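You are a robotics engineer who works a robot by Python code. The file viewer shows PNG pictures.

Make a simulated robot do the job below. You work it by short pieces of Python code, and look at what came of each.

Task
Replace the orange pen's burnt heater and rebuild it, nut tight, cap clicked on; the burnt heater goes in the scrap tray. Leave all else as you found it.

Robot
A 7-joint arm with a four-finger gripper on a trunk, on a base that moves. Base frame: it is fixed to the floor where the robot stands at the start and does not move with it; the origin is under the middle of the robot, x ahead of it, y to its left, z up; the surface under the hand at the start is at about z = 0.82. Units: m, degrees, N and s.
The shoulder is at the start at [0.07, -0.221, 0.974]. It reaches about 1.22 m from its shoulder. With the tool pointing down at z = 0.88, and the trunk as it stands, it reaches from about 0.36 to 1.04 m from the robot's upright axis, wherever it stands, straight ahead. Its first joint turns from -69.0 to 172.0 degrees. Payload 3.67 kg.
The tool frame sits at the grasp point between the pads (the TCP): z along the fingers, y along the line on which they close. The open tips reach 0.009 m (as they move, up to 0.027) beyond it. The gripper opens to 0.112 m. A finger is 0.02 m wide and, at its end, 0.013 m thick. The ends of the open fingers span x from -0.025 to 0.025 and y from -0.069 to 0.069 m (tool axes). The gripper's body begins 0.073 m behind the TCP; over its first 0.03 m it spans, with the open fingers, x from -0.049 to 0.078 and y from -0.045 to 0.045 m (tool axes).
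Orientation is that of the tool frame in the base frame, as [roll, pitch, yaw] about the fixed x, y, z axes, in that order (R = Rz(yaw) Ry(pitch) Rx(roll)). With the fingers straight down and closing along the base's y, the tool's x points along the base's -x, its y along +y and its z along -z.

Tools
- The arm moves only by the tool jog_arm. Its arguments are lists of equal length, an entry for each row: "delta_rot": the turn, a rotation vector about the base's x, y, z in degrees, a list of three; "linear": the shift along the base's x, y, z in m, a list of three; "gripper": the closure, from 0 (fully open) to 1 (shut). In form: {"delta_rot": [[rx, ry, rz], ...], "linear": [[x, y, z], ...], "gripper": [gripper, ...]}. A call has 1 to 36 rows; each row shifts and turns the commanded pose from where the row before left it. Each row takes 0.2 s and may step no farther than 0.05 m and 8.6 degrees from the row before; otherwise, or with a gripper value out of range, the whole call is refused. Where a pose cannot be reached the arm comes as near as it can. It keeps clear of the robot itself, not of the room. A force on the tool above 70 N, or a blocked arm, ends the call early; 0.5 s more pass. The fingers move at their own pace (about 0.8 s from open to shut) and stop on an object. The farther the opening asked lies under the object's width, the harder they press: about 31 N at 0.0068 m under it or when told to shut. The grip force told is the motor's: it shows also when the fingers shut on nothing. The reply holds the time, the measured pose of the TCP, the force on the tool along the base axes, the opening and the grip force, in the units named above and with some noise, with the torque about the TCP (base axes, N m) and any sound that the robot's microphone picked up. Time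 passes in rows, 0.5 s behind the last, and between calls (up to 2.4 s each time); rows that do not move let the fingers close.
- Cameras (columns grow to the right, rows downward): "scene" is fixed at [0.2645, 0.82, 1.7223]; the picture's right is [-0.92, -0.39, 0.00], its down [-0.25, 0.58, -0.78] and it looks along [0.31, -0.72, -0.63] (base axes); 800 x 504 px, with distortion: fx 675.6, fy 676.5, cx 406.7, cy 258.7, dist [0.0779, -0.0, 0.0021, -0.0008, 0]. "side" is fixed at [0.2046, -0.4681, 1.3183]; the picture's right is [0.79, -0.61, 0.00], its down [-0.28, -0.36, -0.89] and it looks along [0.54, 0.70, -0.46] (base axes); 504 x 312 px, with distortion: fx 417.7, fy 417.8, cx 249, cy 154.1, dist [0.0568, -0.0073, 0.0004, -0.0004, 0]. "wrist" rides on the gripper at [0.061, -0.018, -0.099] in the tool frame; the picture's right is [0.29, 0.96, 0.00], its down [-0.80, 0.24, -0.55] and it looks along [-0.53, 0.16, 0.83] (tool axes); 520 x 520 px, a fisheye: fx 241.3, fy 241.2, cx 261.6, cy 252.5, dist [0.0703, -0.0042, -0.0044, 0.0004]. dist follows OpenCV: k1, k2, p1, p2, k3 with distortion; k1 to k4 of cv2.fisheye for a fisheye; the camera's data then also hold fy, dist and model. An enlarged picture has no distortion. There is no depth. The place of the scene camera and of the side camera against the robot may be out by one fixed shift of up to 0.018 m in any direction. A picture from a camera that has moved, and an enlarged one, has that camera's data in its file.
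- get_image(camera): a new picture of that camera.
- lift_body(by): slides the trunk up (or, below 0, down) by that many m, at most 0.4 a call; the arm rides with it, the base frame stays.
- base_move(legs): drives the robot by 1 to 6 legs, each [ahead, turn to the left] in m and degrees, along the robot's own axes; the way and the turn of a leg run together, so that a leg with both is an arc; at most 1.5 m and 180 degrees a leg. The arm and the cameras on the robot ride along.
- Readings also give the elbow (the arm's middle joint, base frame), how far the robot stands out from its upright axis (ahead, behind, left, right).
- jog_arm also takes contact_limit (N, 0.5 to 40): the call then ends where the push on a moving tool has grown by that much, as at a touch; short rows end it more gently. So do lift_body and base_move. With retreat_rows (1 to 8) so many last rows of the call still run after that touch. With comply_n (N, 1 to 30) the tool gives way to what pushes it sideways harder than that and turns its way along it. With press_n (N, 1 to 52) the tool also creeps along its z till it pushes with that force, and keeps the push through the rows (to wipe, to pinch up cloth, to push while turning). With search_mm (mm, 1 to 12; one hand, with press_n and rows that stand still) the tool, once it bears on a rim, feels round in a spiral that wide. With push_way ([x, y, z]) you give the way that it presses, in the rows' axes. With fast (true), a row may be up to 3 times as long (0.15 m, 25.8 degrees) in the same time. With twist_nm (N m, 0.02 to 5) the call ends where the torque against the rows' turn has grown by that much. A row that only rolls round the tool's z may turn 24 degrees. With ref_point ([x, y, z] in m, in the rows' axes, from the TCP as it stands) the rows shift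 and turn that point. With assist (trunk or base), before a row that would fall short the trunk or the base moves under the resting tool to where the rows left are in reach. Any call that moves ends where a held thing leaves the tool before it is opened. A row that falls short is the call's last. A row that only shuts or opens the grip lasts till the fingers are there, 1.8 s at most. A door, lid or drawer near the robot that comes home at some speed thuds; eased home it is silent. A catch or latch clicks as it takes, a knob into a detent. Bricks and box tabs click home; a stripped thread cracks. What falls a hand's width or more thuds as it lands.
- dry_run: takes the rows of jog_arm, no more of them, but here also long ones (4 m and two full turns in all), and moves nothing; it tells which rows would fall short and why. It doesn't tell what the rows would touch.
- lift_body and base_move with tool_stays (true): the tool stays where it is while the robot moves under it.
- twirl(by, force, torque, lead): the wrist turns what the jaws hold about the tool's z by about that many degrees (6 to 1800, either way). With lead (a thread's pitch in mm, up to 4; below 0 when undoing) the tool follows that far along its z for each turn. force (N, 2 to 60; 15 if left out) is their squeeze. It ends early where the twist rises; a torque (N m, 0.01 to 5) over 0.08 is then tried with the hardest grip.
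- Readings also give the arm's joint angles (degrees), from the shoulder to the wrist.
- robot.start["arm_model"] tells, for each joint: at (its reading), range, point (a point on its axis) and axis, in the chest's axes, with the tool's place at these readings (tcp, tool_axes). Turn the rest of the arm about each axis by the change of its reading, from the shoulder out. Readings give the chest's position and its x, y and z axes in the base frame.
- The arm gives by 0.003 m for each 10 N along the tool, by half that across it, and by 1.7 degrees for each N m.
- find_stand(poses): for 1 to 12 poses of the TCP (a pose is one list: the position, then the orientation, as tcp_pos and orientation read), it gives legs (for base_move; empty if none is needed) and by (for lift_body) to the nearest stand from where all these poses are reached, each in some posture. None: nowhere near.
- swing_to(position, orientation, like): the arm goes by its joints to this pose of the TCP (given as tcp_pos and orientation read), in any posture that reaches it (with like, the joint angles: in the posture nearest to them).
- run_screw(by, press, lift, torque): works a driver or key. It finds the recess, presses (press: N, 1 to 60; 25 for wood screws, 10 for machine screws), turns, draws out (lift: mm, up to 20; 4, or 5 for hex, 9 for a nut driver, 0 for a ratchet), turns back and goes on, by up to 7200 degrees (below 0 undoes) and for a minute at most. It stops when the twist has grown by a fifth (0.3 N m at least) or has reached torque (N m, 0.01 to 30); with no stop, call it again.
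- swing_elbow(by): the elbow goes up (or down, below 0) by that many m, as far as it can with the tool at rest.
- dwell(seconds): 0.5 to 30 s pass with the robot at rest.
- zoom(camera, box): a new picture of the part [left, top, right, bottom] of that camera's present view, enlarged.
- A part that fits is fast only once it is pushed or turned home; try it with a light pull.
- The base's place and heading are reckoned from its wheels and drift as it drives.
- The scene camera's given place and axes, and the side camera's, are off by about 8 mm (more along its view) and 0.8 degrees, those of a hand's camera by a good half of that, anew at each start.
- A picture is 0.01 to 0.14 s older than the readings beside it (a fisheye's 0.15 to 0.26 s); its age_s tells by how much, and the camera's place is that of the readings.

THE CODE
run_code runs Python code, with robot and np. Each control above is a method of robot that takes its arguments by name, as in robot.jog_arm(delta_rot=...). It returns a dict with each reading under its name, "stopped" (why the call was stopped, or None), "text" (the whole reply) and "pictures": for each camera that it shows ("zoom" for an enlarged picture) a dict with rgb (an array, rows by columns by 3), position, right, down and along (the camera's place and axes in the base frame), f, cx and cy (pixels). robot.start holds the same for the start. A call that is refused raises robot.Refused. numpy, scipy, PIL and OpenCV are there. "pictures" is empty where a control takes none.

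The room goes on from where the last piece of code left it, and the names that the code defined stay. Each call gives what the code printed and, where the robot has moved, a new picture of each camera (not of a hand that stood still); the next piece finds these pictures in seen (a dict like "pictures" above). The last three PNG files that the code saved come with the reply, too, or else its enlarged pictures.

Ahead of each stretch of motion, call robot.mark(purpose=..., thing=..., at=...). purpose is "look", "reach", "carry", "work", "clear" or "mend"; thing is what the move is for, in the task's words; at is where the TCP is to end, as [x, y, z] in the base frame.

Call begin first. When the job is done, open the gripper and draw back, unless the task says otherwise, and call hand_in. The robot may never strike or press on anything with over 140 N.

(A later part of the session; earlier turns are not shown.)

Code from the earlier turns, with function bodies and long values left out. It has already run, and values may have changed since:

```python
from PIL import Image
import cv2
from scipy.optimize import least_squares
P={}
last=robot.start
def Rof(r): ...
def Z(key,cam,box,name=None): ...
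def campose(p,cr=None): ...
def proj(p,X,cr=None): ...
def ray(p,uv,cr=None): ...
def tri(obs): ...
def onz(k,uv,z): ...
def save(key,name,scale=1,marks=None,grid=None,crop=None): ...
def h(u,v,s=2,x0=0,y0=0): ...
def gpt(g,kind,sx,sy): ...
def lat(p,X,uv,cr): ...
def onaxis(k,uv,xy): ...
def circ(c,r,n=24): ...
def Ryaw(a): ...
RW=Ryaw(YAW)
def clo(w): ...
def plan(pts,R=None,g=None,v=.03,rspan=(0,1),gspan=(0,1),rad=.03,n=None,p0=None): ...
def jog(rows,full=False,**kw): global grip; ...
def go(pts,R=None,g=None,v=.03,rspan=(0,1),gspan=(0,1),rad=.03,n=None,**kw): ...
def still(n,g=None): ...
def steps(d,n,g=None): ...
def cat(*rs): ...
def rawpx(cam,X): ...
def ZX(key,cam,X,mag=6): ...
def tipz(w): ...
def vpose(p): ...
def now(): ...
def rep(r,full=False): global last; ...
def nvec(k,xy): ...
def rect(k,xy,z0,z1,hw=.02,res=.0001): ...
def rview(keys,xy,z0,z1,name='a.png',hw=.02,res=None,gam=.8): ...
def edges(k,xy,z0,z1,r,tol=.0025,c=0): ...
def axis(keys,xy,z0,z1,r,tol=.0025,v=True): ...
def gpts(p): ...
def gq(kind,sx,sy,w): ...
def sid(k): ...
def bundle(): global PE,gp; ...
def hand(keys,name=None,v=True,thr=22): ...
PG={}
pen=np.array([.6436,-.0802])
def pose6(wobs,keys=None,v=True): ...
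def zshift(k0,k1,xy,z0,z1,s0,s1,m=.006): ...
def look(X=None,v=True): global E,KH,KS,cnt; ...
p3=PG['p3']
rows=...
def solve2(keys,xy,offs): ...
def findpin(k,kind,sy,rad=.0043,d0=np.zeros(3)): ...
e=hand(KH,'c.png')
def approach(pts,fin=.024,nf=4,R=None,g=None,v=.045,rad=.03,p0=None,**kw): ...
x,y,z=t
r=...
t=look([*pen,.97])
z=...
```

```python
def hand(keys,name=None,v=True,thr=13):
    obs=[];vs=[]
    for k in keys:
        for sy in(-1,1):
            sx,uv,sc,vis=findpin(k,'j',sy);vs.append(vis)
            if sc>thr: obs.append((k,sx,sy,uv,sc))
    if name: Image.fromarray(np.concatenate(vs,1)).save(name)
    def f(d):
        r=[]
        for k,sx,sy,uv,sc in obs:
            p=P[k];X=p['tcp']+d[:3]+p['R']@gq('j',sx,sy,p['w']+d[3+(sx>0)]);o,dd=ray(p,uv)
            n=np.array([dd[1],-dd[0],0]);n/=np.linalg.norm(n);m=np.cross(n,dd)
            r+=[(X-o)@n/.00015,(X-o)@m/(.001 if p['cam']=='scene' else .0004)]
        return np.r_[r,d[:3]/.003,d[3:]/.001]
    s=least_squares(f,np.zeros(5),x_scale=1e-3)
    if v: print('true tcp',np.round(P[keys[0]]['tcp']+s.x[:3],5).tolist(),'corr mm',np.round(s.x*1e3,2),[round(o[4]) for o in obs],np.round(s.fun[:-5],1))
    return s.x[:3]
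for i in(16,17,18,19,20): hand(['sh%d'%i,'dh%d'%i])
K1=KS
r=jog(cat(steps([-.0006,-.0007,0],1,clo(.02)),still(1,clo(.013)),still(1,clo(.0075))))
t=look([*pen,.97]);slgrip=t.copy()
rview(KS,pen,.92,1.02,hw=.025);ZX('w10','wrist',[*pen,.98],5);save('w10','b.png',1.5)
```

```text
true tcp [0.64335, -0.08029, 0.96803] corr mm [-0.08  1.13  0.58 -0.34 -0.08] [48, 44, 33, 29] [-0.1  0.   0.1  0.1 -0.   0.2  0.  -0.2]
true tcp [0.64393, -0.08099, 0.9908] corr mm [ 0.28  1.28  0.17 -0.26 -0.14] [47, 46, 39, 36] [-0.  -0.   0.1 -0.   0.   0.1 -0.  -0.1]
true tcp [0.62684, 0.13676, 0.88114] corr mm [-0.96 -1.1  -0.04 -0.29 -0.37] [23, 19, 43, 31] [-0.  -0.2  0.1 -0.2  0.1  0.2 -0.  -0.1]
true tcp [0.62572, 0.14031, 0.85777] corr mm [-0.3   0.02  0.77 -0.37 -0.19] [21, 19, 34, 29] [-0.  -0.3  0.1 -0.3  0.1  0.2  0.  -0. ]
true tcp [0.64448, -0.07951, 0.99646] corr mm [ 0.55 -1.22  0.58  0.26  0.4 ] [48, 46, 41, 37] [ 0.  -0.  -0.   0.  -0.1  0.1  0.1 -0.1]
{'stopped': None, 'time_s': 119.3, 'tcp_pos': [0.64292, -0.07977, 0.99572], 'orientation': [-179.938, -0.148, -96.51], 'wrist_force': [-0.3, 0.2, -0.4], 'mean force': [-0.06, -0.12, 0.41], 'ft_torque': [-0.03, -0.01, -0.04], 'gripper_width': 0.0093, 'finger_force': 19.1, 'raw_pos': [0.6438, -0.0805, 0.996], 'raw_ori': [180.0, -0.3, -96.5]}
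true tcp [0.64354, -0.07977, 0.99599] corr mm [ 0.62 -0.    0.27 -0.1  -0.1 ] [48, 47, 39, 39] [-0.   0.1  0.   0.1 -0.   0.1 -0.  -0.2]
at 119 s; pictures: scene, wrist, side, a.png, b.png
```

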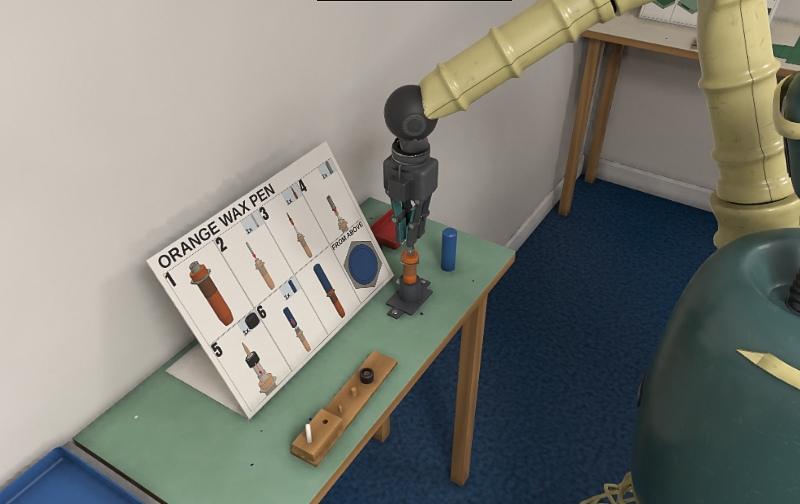

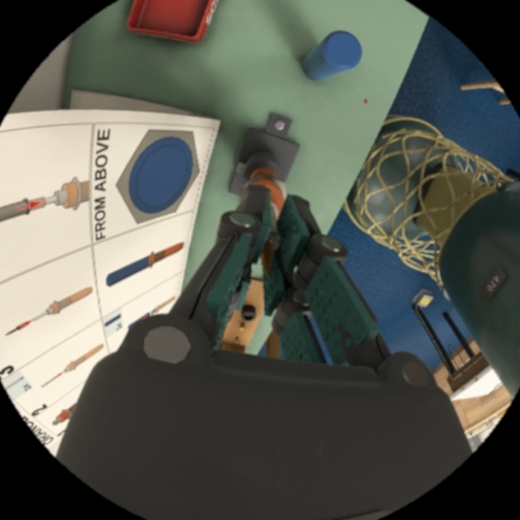

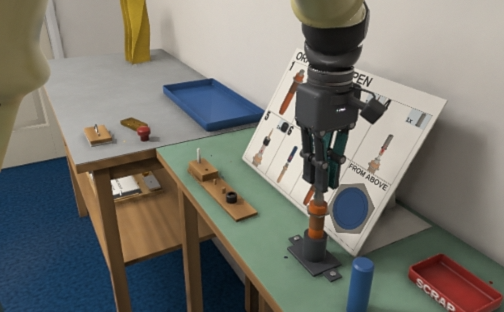

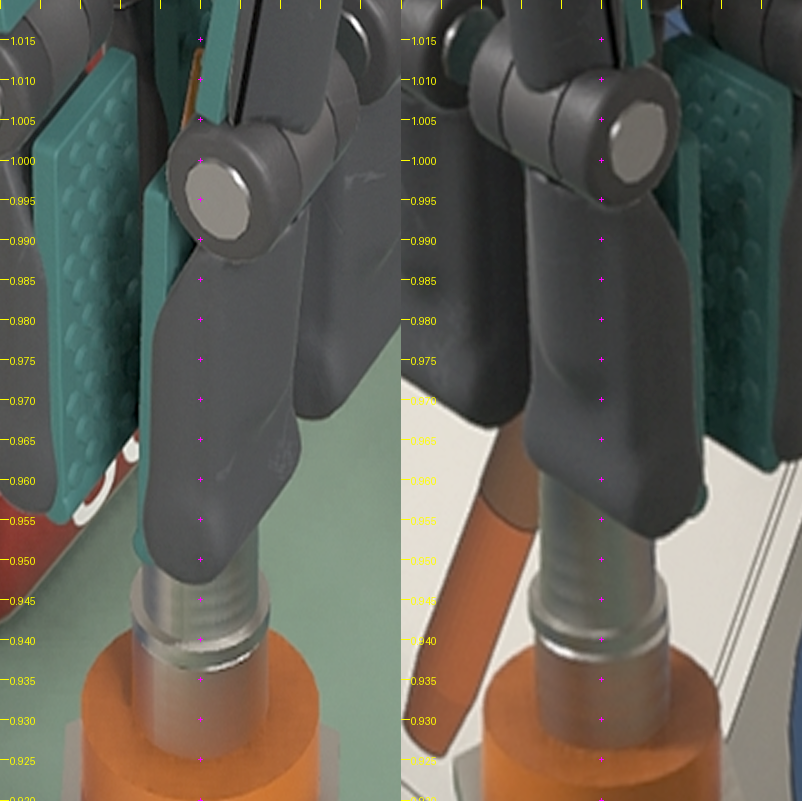

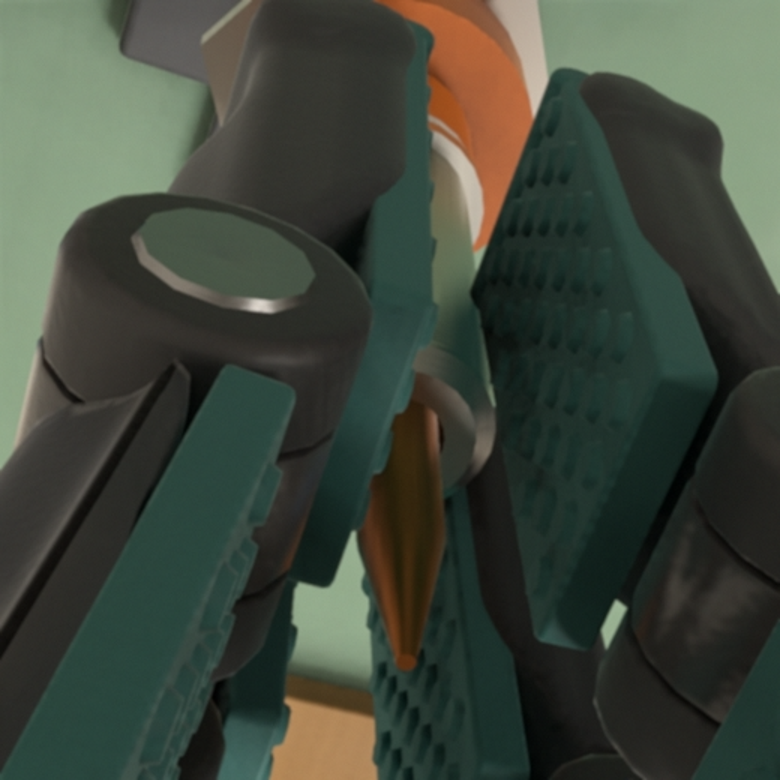

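```python
p2=PG['p2']
robot.mark(purpose='carry',thing='sleeve',at=[*p2,.88])
r=jog(cat(steps([0,-.0002,.003],1),steps([0,0,.04],5)))
t=look([*pen,.98])
rview(KS,pen,.92,1.03,hw=.025);ZX('w11','wrist',[*pen,1.0],4);save('w11','b.png',1.5)
```

```text
{'stopped': None, 'time_s': 120.9, 'tcp_pos': [0.64146, -0.08179, 1.03798], 'orientation': [179.928, -0.23, -96.495], 'wrist_force': [-0.2, -0.5, -0.6], 'ft_torque': [0.0, -0.02, 0.0], 'gripper_width': 0.0088, 'finger_force': 17.7, 'raw_pos': [0.6421, -0.0792, 1.0375], 'raw_ori': [180.0, -0.3, -96.5]}
true tcp [0.64167, -0.08046, 1.03796] corr mm [ 0.21  1.33 -0.02 -0.15 -0.18] [49, 49, 46, 45] [-0.   0.   0.   0.   0.   0.1 -0.  -0.1]
at 121 s; pictures: scene, wrist, side, a.png, b.png
```

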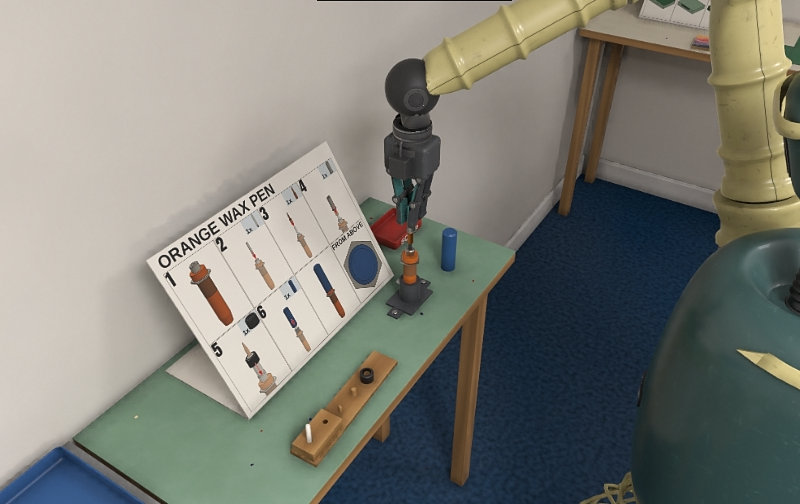

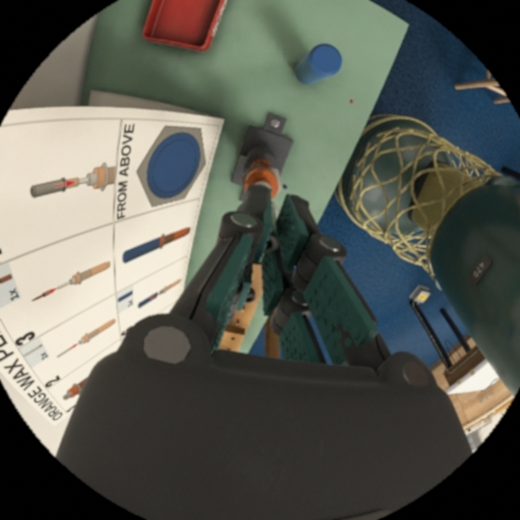

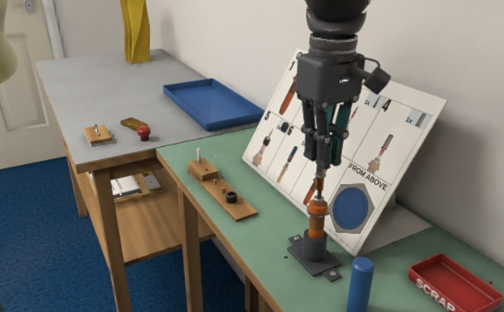

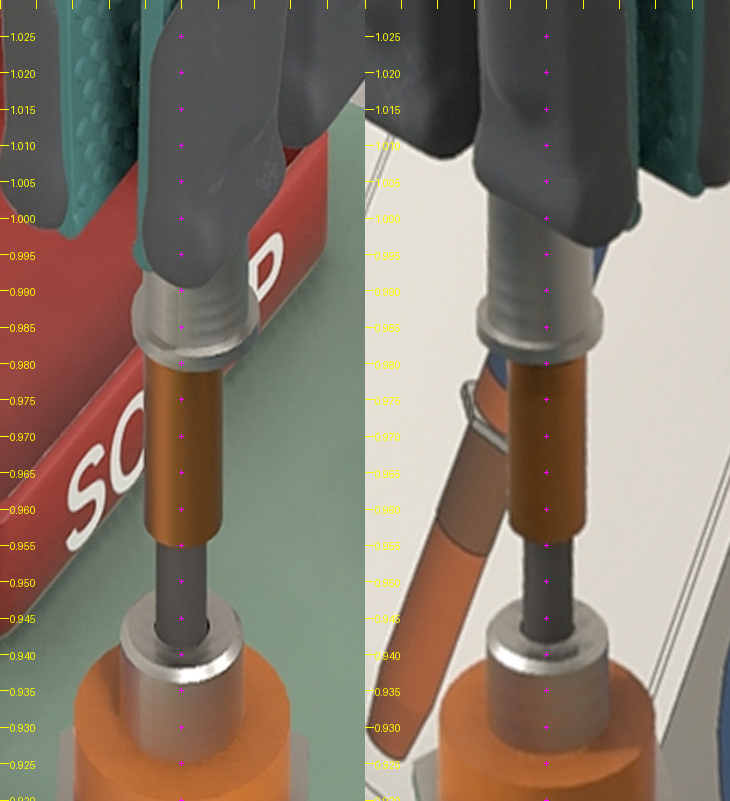

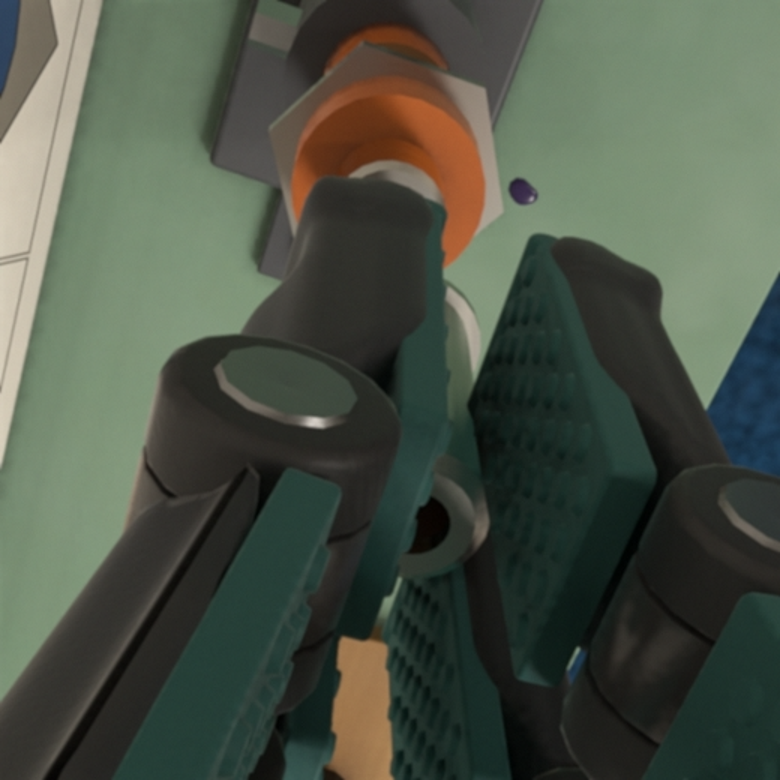

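```python
KT=KS
x,y,z=.6432,-.0800,1.039
r=jog(approach([[x,y,1.098],[p2[0],p2[1]-.01,1.02],[*p2,.96],[*p2,.899]],fin=.02,nf=5,rad=.026,p0=[x,y,z]))
t=look([*p2,.86]);rview(KS,p2,.81,.89,hw=.025);print(t[:2]-p2)
```

```text
{'stopped': None, 'time_s': 124.6, 'tcp_pos': [0.63156, 0.17887, 0.89907], 'orientation': [179.873, -0.255, -96.492], 'wrist_force': [-0.3, 0.4, 0.4], 'ft_torque': [-0.03, -0.01, 0.0], 'gripper_width': 0.0088, 'finger_force': 17.9, 'raw_pos': [0.631, 0.1783, 0.899], 'raw_ori': [180.0, -0.4, -96.5]}
true tcp [0.63108, 0.17786, 0.90015] corr mm [-0.48 -1.01  1.08 -0.31 -0.24] [23, 21, 48, 39] [-0.  -0.3  0.1 -0.3  0.1  0.2 -0.  -0.1]
[ 0.0003 -0.0005]
at 125 s; pictures: scene, wrist, side, a.png
```

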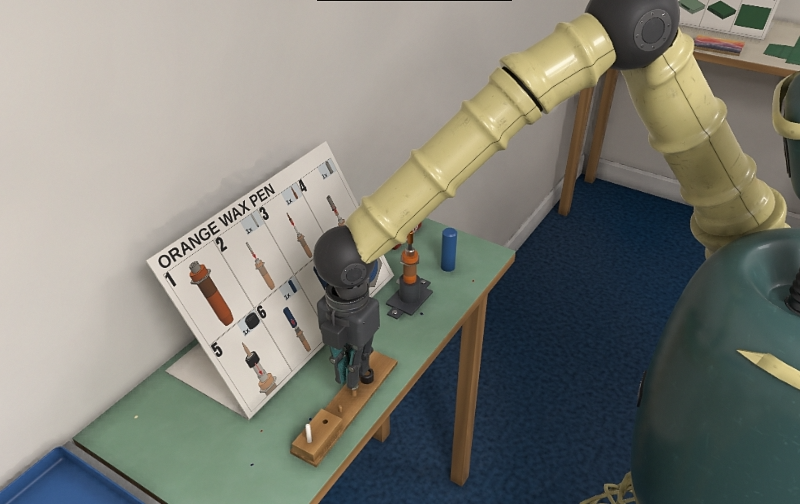

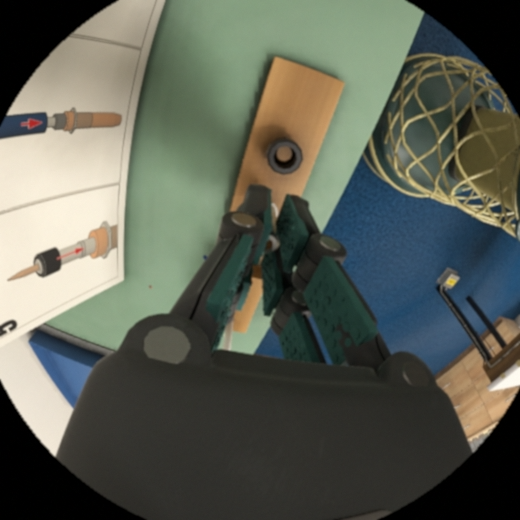

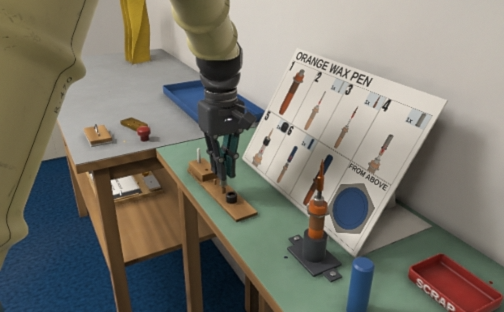

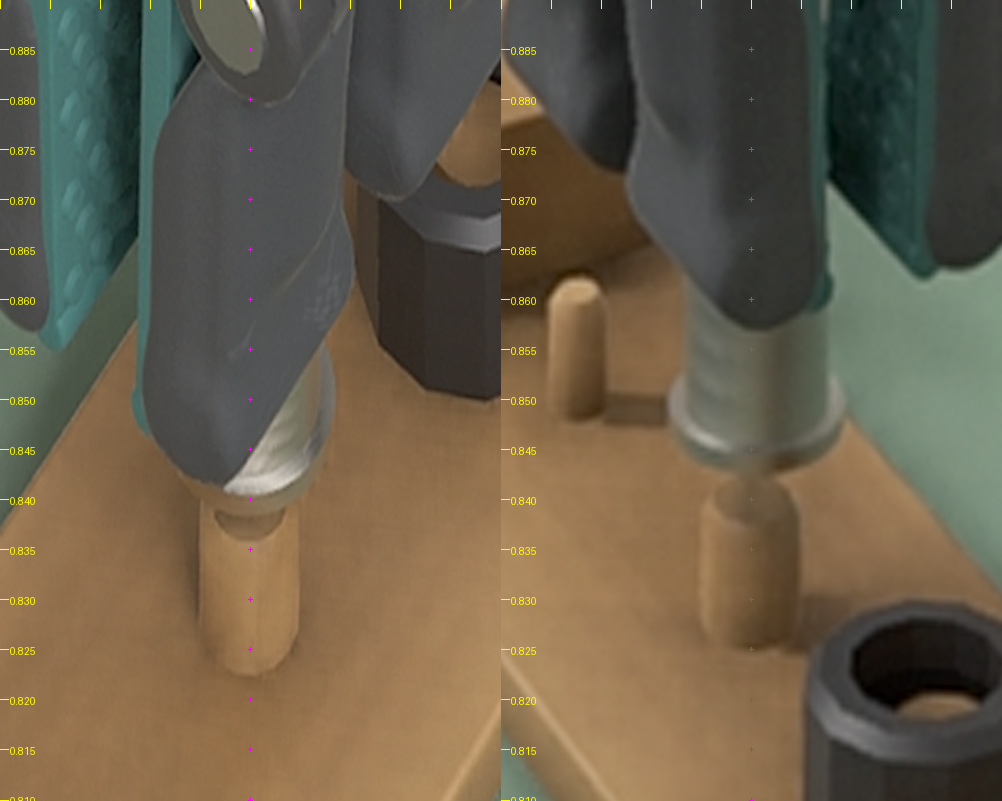

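```python
r=jog(cat(steps([-.0003,.0004,-.003],1),steps([0,0,-.014],5),steps([0,0,-.006],4)),contact_limit=3)
t=look([*p2,.85]);rview(KS,p2,.81,.89,hw=.025);print(t[:2]-p2)
```

```text
{'stopped': "stopped in row 10: the force on the tool changed by as much as was asked; the commanded pose now lies on the row's line, as far along as the tool got", 'time_s': 127.2, 'tcp_pos': [0.63043, 0.17853, 0.88087], 'orientation': [179.974, -0.222, -96.578], 'wrist_force': [-1.0, 0.9, 0.7], 'ft_torque': [-0.02, -0.01, 0.0], 'gripper_width': 0.0088, 'finger_force': 17.8, 'stopped in row 10': "the force on the tool changed by as much as was asked; the commanded pose now lies on the row's line, as far along as the tool got", 'raw_pos': [0.6309, 0.1785, 0.8796], 'raw_ori': [180.0, -0.3, -96.5]}
true tcp [0.63032, 0.17742, 0.88043] corr mm [-0.11 -1.11 -0.44 -0.22 -0.24] [23, 20, 43, 33] [-0.  -0.3  0.1 -0.3  0.1  0.2 -0.  -0. ]
[-0.0005 -0.001 ]
at 127 s; pictures: scene, wrist, side, a.png
```

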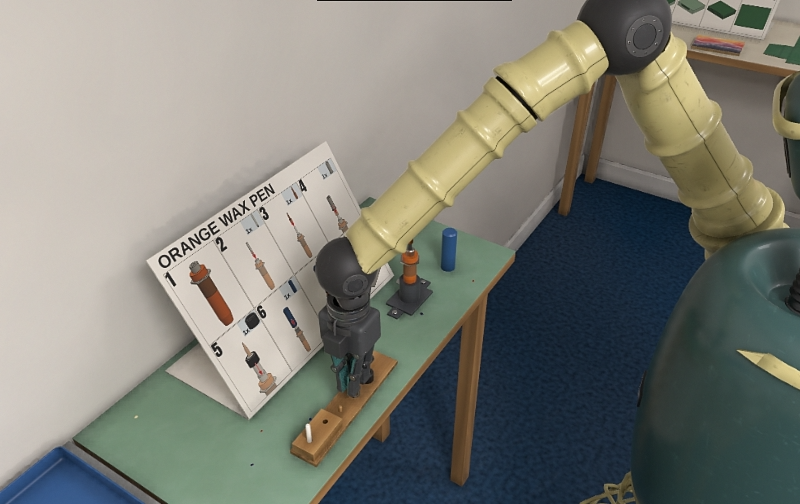

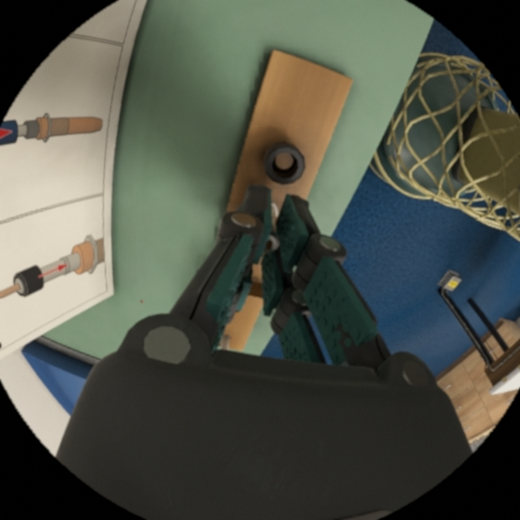

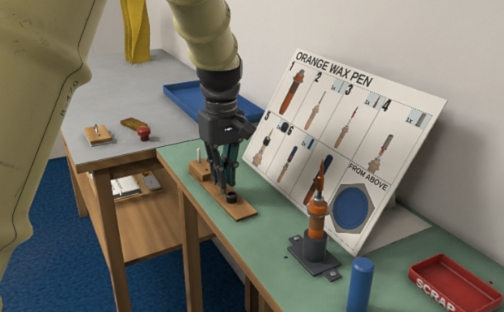

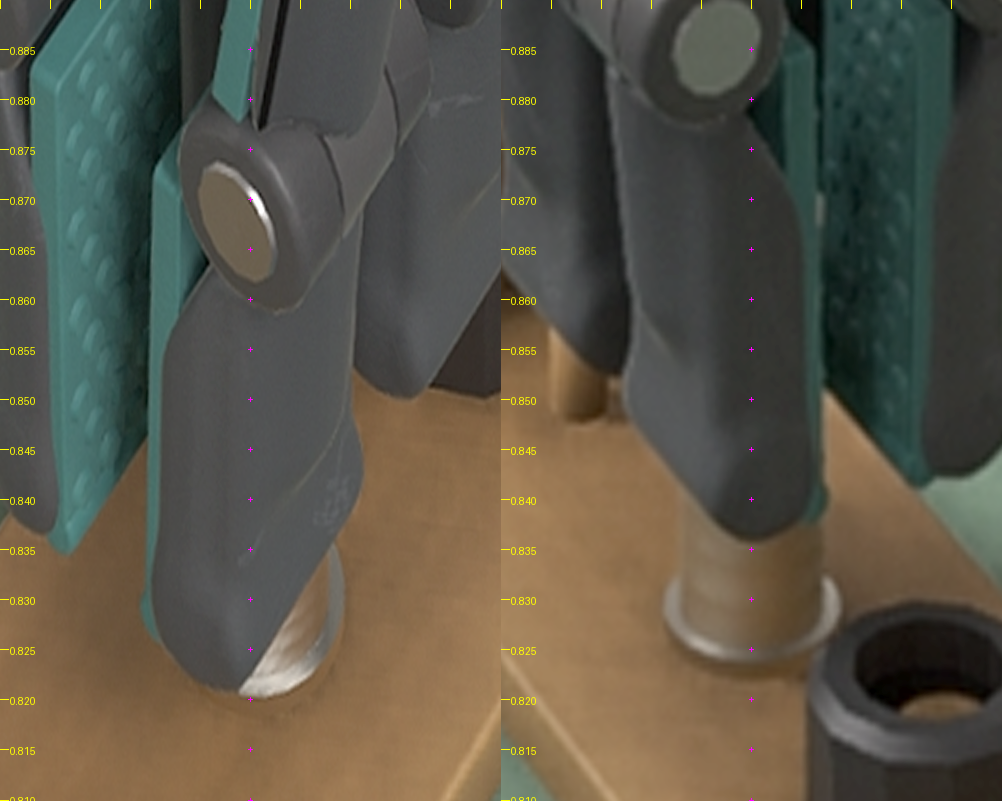

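```python
sldown=t.copy()
ZX('d24p','side',[*pen,.975],4.5);rview(['d24p'],pen,.93,1.02,'c.png')
OFF=-.015*RW[:2,0];print(OFF,gq('o',1,1,.006))
robot.mark(purpose='clear',thing='sleeve',at=t.tolist())
jog(cat(still(1,clo(.014)),still(1,clo(.026))))
tg=np.r_[pen+OFF,1.0112]
robot.mark(purpose='reach',thing='tip',at=tg.tolist())
x,y,z=t
r=jog(approach([[x,y,.95],[tg[0]-.002,tg[1]+.07,1.06],[*tg[:2],1.06],tg],fin=.02,nf=5,g=clo(.02),gspan=(.3,.7),p0=t))
t=look([*pen,.98]);rview(KS,pen,.93,1.03,hw=.025);print(t-tg)
ZX('ssl','scene',[*p2,.85],10);ZX('dsl','side',[*p2,.85],7);rview(['ssl','dsl'],p2,.81,.89,'b.png')
for z in(.961,.968): axis(KS,pen,z,z+.004,.0053,.0015)
```

```text
[0.0017 0.0149] [0.0251 0.0032 0.0256]
{'stopped': None, 'time_s': 127.9, 'tcp_pos': [0.6303, 0.1796, 0.87834], 'orientation': [179.887, -0.18, -96.497], 'wrist_force': [0.3, -0.1, 0.3], 'mean force': [0.1, 0.39, -0.25], 'ft_torque': [-0.01, -0.02, -0.06], 'gripper_width': 0.0261, 'finger_force': 0.0, 'raw_pos': [0.6311, 0.179, 0.879], 'raw_ori': [179.9, -0.3, -96.5]}
{'stopped': None, 'time_s': 131.4, 'tcp_pos': [0.64564, -0.06362, 1.01054], 'orientation': [-179.934, -0.225, -96.438], 'wrist_force': [-0.7, 0.6, -0.4], 'ft_torque': [0.02, -0.01, -0.02], 'gripper_width': 0.0207, 'finger_force': 0.1, 'raw_pos': [0.645, -0.0634, 1.0097], 'raw_ori': [-179.9, -0.3, -96.5]}
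true tcp [0.64549, -0.0636, 1.01066] corr mm [-0.15  0.02  0.12  0.47  0.63] [48, 48, 42, 41] [ 0.1 -0.1 -0.1  0.1 -0.2  0.2  0.2 -0.2]
[ 0.0002  0.0017 -0.0005]
z 0.961-0.965 xy [0.64265, -0.08116] off mm [1.25 0.1 ] dia [10.4 10.5] str [ 0.2  0.7  3.8 21.9]
z 0.968-0.972 xy [0.6438, -0.08009] off mm [-0.23  0.05] dia [10.85 10.6 ] str [ 0.2  0.3  6.  21.5]
at 131 s; pictures: scene, wrist, side, c.png, a.png, b.png
```

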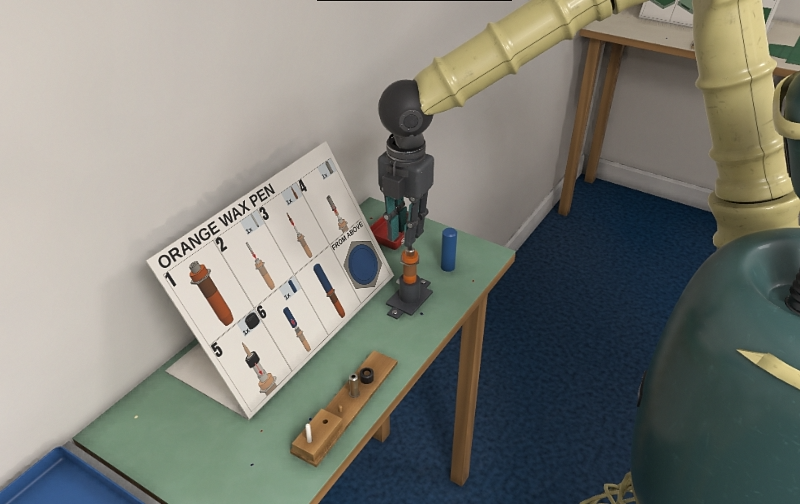

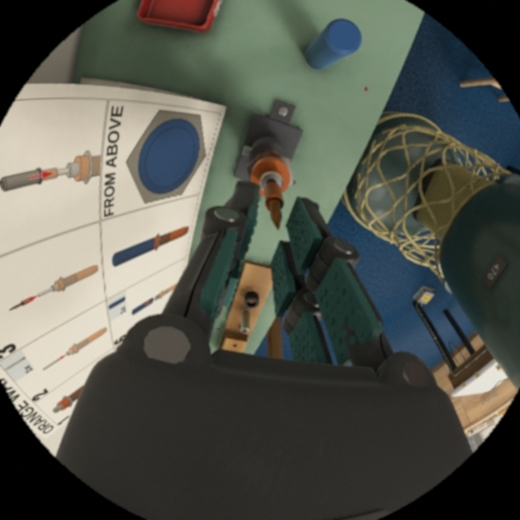

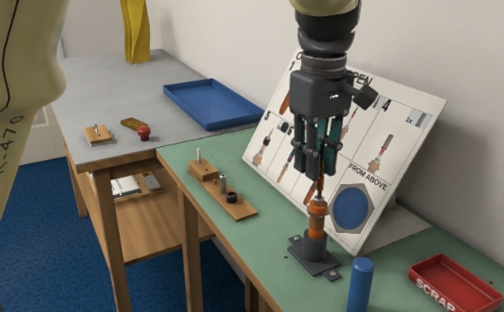

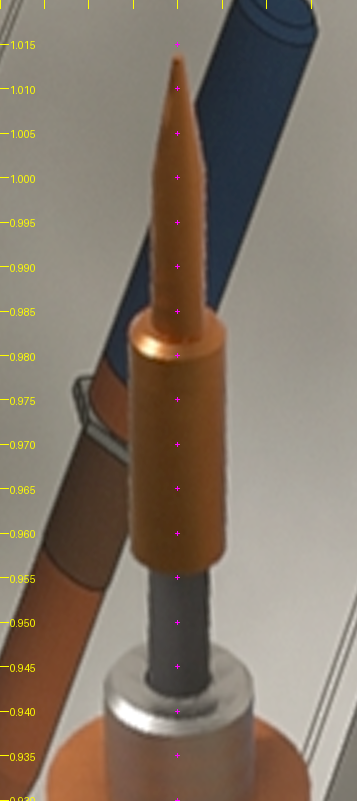

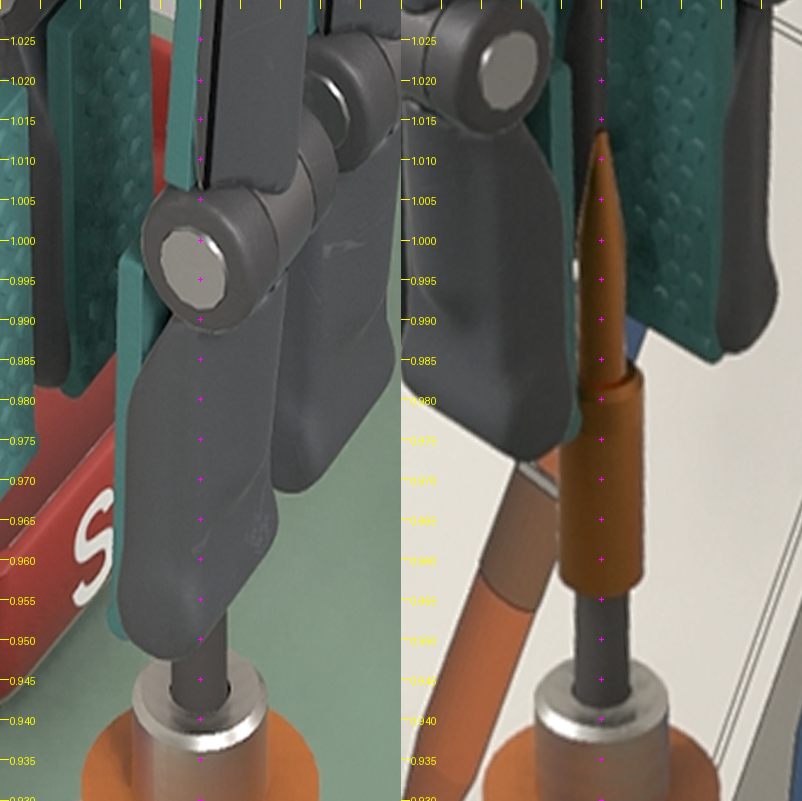

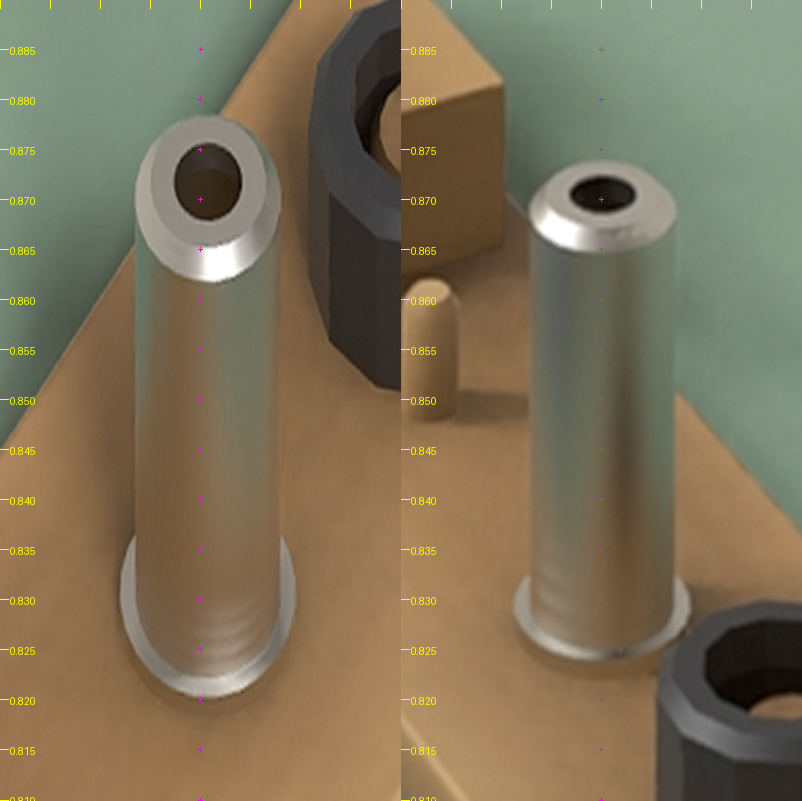

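```python
r=jog(cat(steps([0,0,.0005],1,clo(.013)),still(1,clo(.009)),still(1,clo(.002))))
t=look([*pen,.98]);tipgrip=t.copy();KA=KS
p1=PG['p1']
print([np.round(1e3*np.array(edges(KS[1],pen,z,z+.004,.0053,.0015)[:2]),2) for z in(.961,.968)])
rview(KS,pen,.93,1.03,hw=.025);ZX('w12','wrist',[*pen,.99],4);save('w12','b.png',1.5)
```

```text
{'stopped': None, 'time_s': 132.5, 'tcp_pos': [0.64559, -0.0644, 1.00943], 'orientation': [-179.907, -0.223, -96.536], 'wrist_force': [0.0, 0.3, 0.5], 'mean force': [0.02, -0.21, 0.34], 'ft_torque': [-0.04, -0.01, 0.03], 'gripper_width': 0.006, 'finger_force': 29.7, 'raw_pos': [0.6454, -0.0641, 1.0097], 'raw_ori': [180.0, -0.3, -96.5]}
true tcp [0.64576, -0.06415, 1.01021] corr mm [ 0.17  0.25  0.78 -0.76 -0.73] [48, 48, 42, 41] [-0.1  0.   0.1  0.   0.1  0.1 -0.1 -0.2]
[array([ 0.57, 10.45]), array([ 0.45, 10.6 ])]
at 133 s; pictures: scene, wrist, side, a.png, b.png
```

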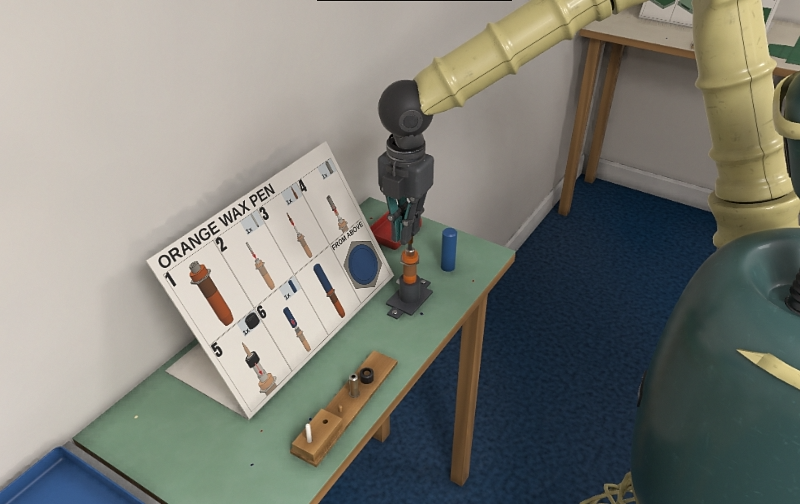

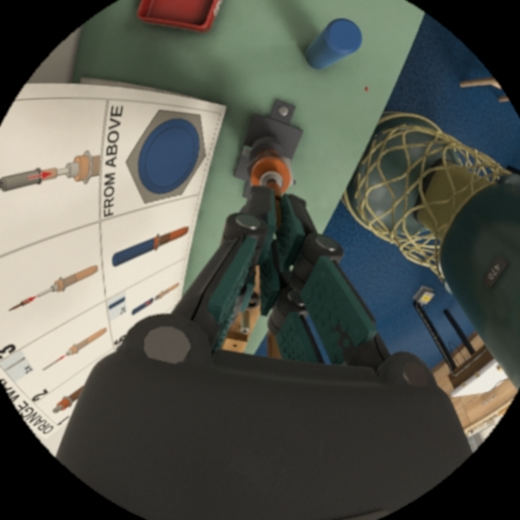

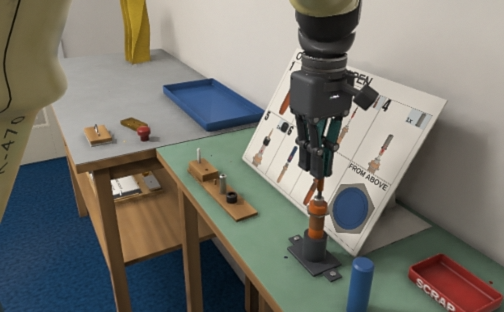

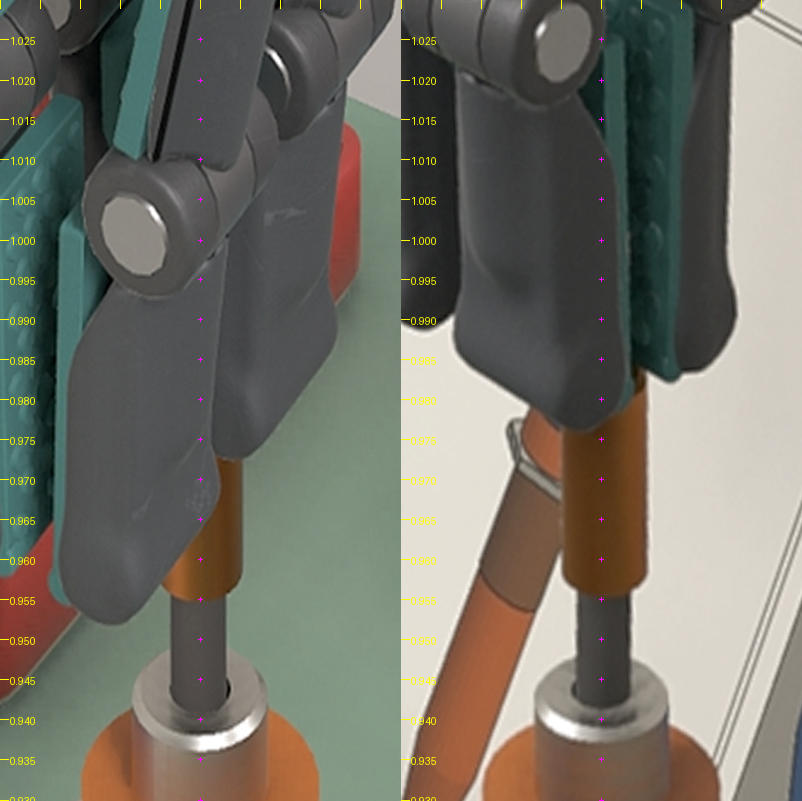

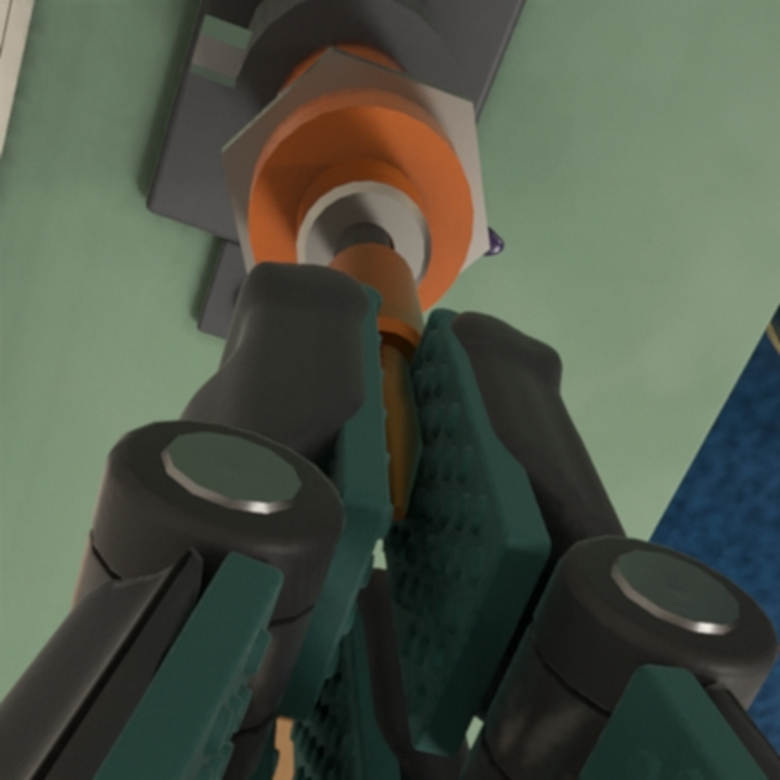

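```python
robot.mark(purpose='carry',thing='tip',at=[*(p1+OFF),.88])
r=jog(cat(steps([0,0,.002],1),steps([0,0,.028],7)),contact_limit=6)
t=look([*pen,.985]);rview(KS,pen,.93,1.03,hw=.025)
print([np.round(1e3*np.array(edges(KS[1],pen,z,z+.004,.0053,.002)[:2]),2) for z in(.991,.998)])
```

```text
{'stopped': None, 'time_s': 134.5, 'tcp_pos': [0.64637, -0.06513, 1.04005], 'orientation': [-179.947, -0.127, -96.559], 'wrist_force': [0.2, -0.2, 0.2], 'ft_torque': [-0.02, 0.0, 0.02], 'gripper_width': 0.006, 'finger_force': 30.1, 'raw_pos': [0.6457, -0.066, 1.0411], 'raw_ori': [180.0, -0.3, -96.5]}
true tcp [0.64624, -0.06514, 1.04069] corr mm [-0.13 -0.01  0.64 -0.84 -0.75] [48, 48, 45, 44] [-0.2  0.2  0.1  0.2  0.1  0.  -0.1 -0.2]
[array([ 1.62, 11.35]), array([ 1.55, 11.  ])]
at 134 s; pictures: scene, wrist, side, a.png
```

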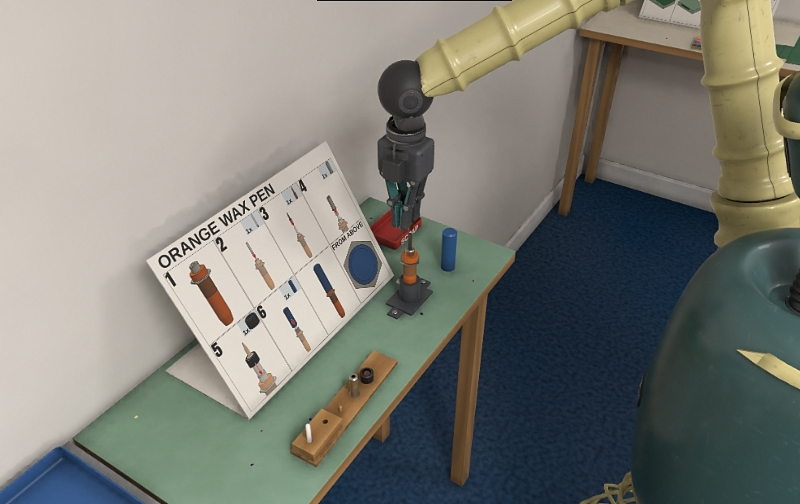

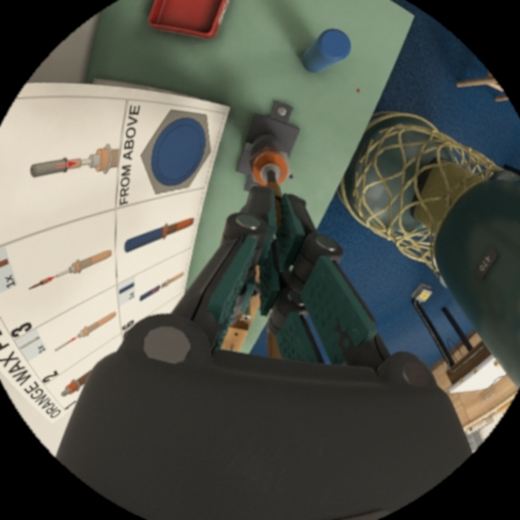

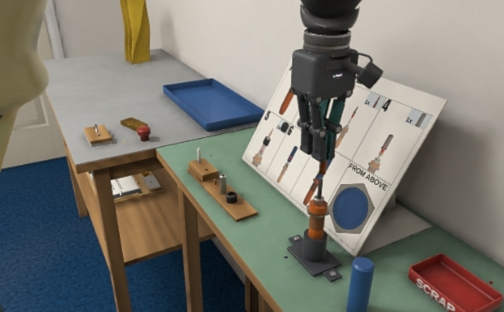

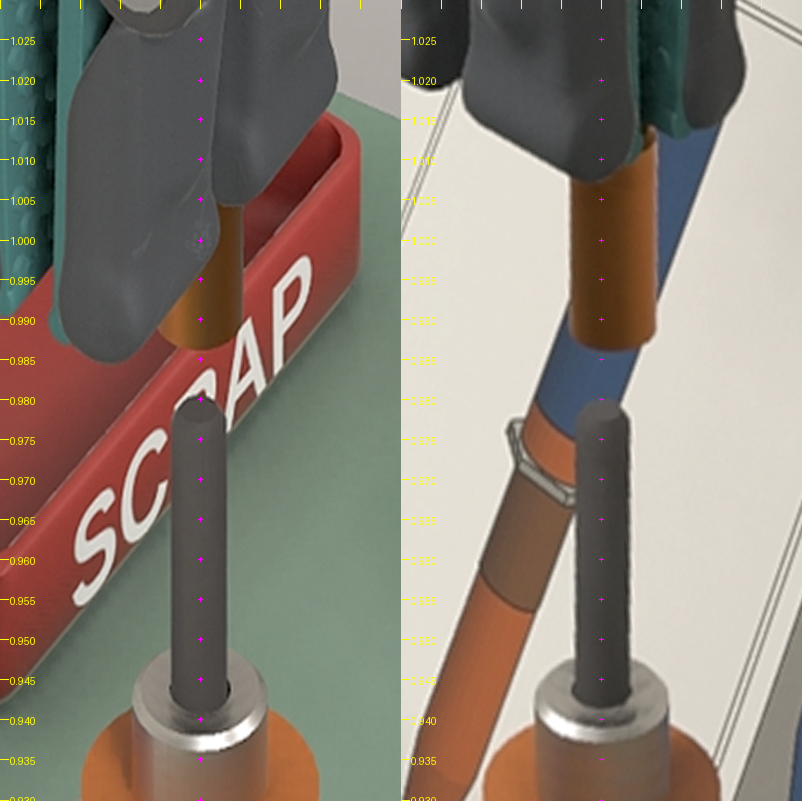

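```python
KB=KS
hb=axis(KB,pen,.965,.973,.0035,.001);neck=axis(KB,pen,.935,.94,.0085,.001);axis(KB,pen,.95,.955,.0035,.001)
TO=np.array([.0020,.0166]);tg=np.r_[p1+TO,.898]
x,y,z=t
r=jog(approach([[x,y+.01,1.052],[tg[0],tg[1]-.02,1.01],[*tg[:2],.96],tg],fin=.02,nf=5,rad=.03,p0=t))
t=look([*p1,.855]);rview(KS,p1,.81,.89,hw=.025);print(t-tg)
```

```text
z 0.965-0.973 xy [0.64411, -0.07999] off mm [-0.55  0.17] dia [7.7  6.85] str [ 5.   8.6  5.9 25.2]
z 0.935-0.940 xy [0.6437, -0.08018] off mm [-0.1   0.05] dia [16.9 16.8] str [2.5 3.9 4.8 4.3]
z 0.950-0.955 xy [0.64381, -0.08018] off mm [-0.2   0.12] dia [7.   6.85] str [ 9.3 12.  24.  25. ]
{'stopped': None, 'time_s': 137.7, 'tcp_pos': [0.63507, 0.23541, 0.89732], 'orientation': [-179.947, -0.151, -96.472], 'wrist_force': [-0.3, 0.2, 0.2], 'ft_torque': [0.0, 0.02, 0.02], 'gripper_width': 0.006, 'finger_force': 30.3, 'raw_pos': [0.6359, 0.2356, 0.8958], 'raw_ori': [180.0, -0.3, -96.5]}
true tcp [0.63551, 0.23483, 0.89816] corr mm [ 0.44 -0.58  0.84 -0.81 -0.69] [23, 25, 48, 40] [-0.1 -0.3  0.2 -0.3  0.1  0.3 -0.1 -0.2]
[-0.0016  0.0005  0.0002]
at 138 s; pictures: scene, wrist, side, a.png
```

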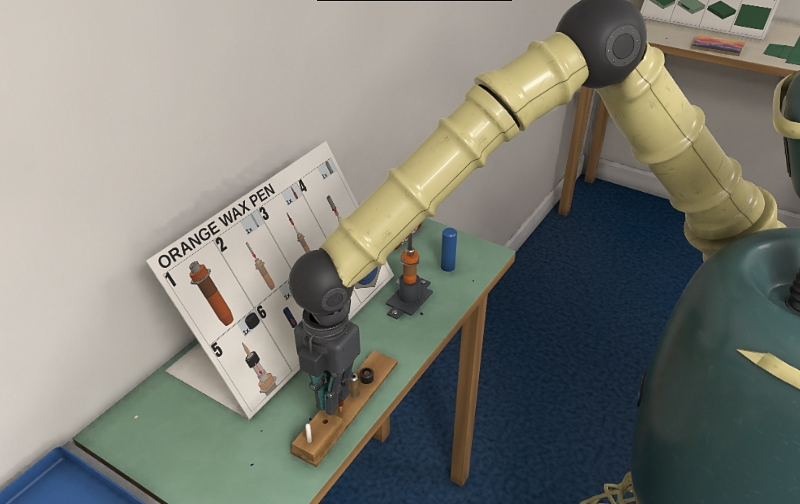

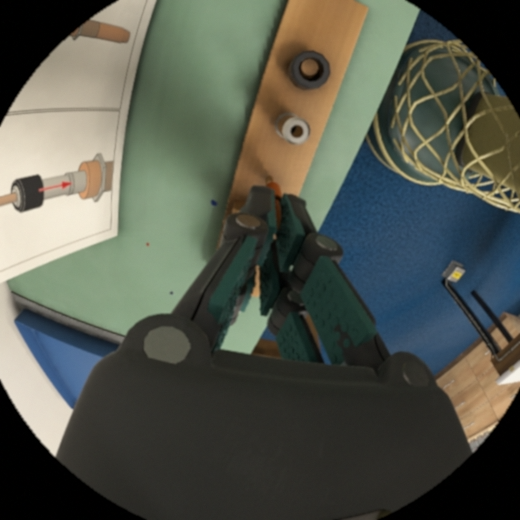

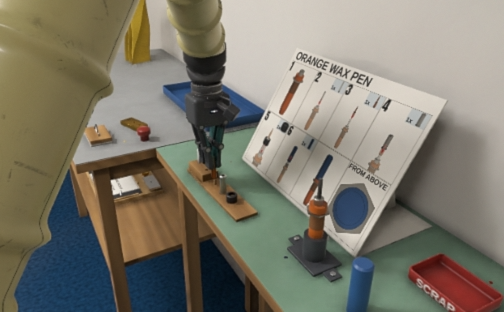

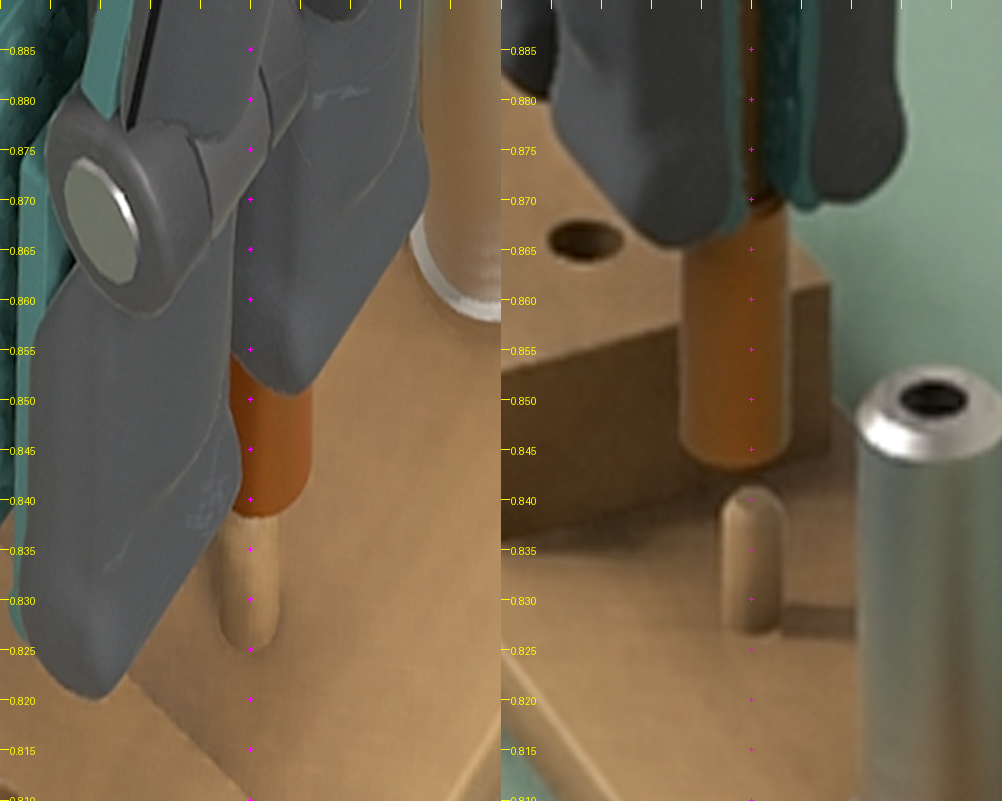

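```python
r=jog(cat(steps([.0015,-.0005,-.002],1),steps([0,0,-.002],2)))
t=look([*p1,.855]);rview(KS,p1,.81,.89,hw=.025);print(t-tg)
```

```text
{'stopped': None, 'time_s': 138.7, 'tcp_pos': [0.63788, 0.23485, 0.89306], 'orientation': [179.931, -0.157, -96.589], 'wrist_force': [1.0, 0.5, -0.1], 'ft_torque': [0.01, 0.0, -0.01], 'gripper_width': 0.006, 'finger_force': 30.5, 'raw_pos': [0.6384, 0.2351, 0.8926], 'raw_ori': [180.0, -0.3, -96.5]}
true tcp [0.63819, 0.23374, 0.89335] corr mm [ 0.31 -1.11  0.29 -0.68 -0.71] [23, 24, 50, 37] [-0.1 -0.2  0.1 -0.2  0.1  0.2 -0.1 -0.1]
[ 0.0011 -0.0006 -0.0047]
at 139 s; pictures: scene, wrist, side, a.png
```

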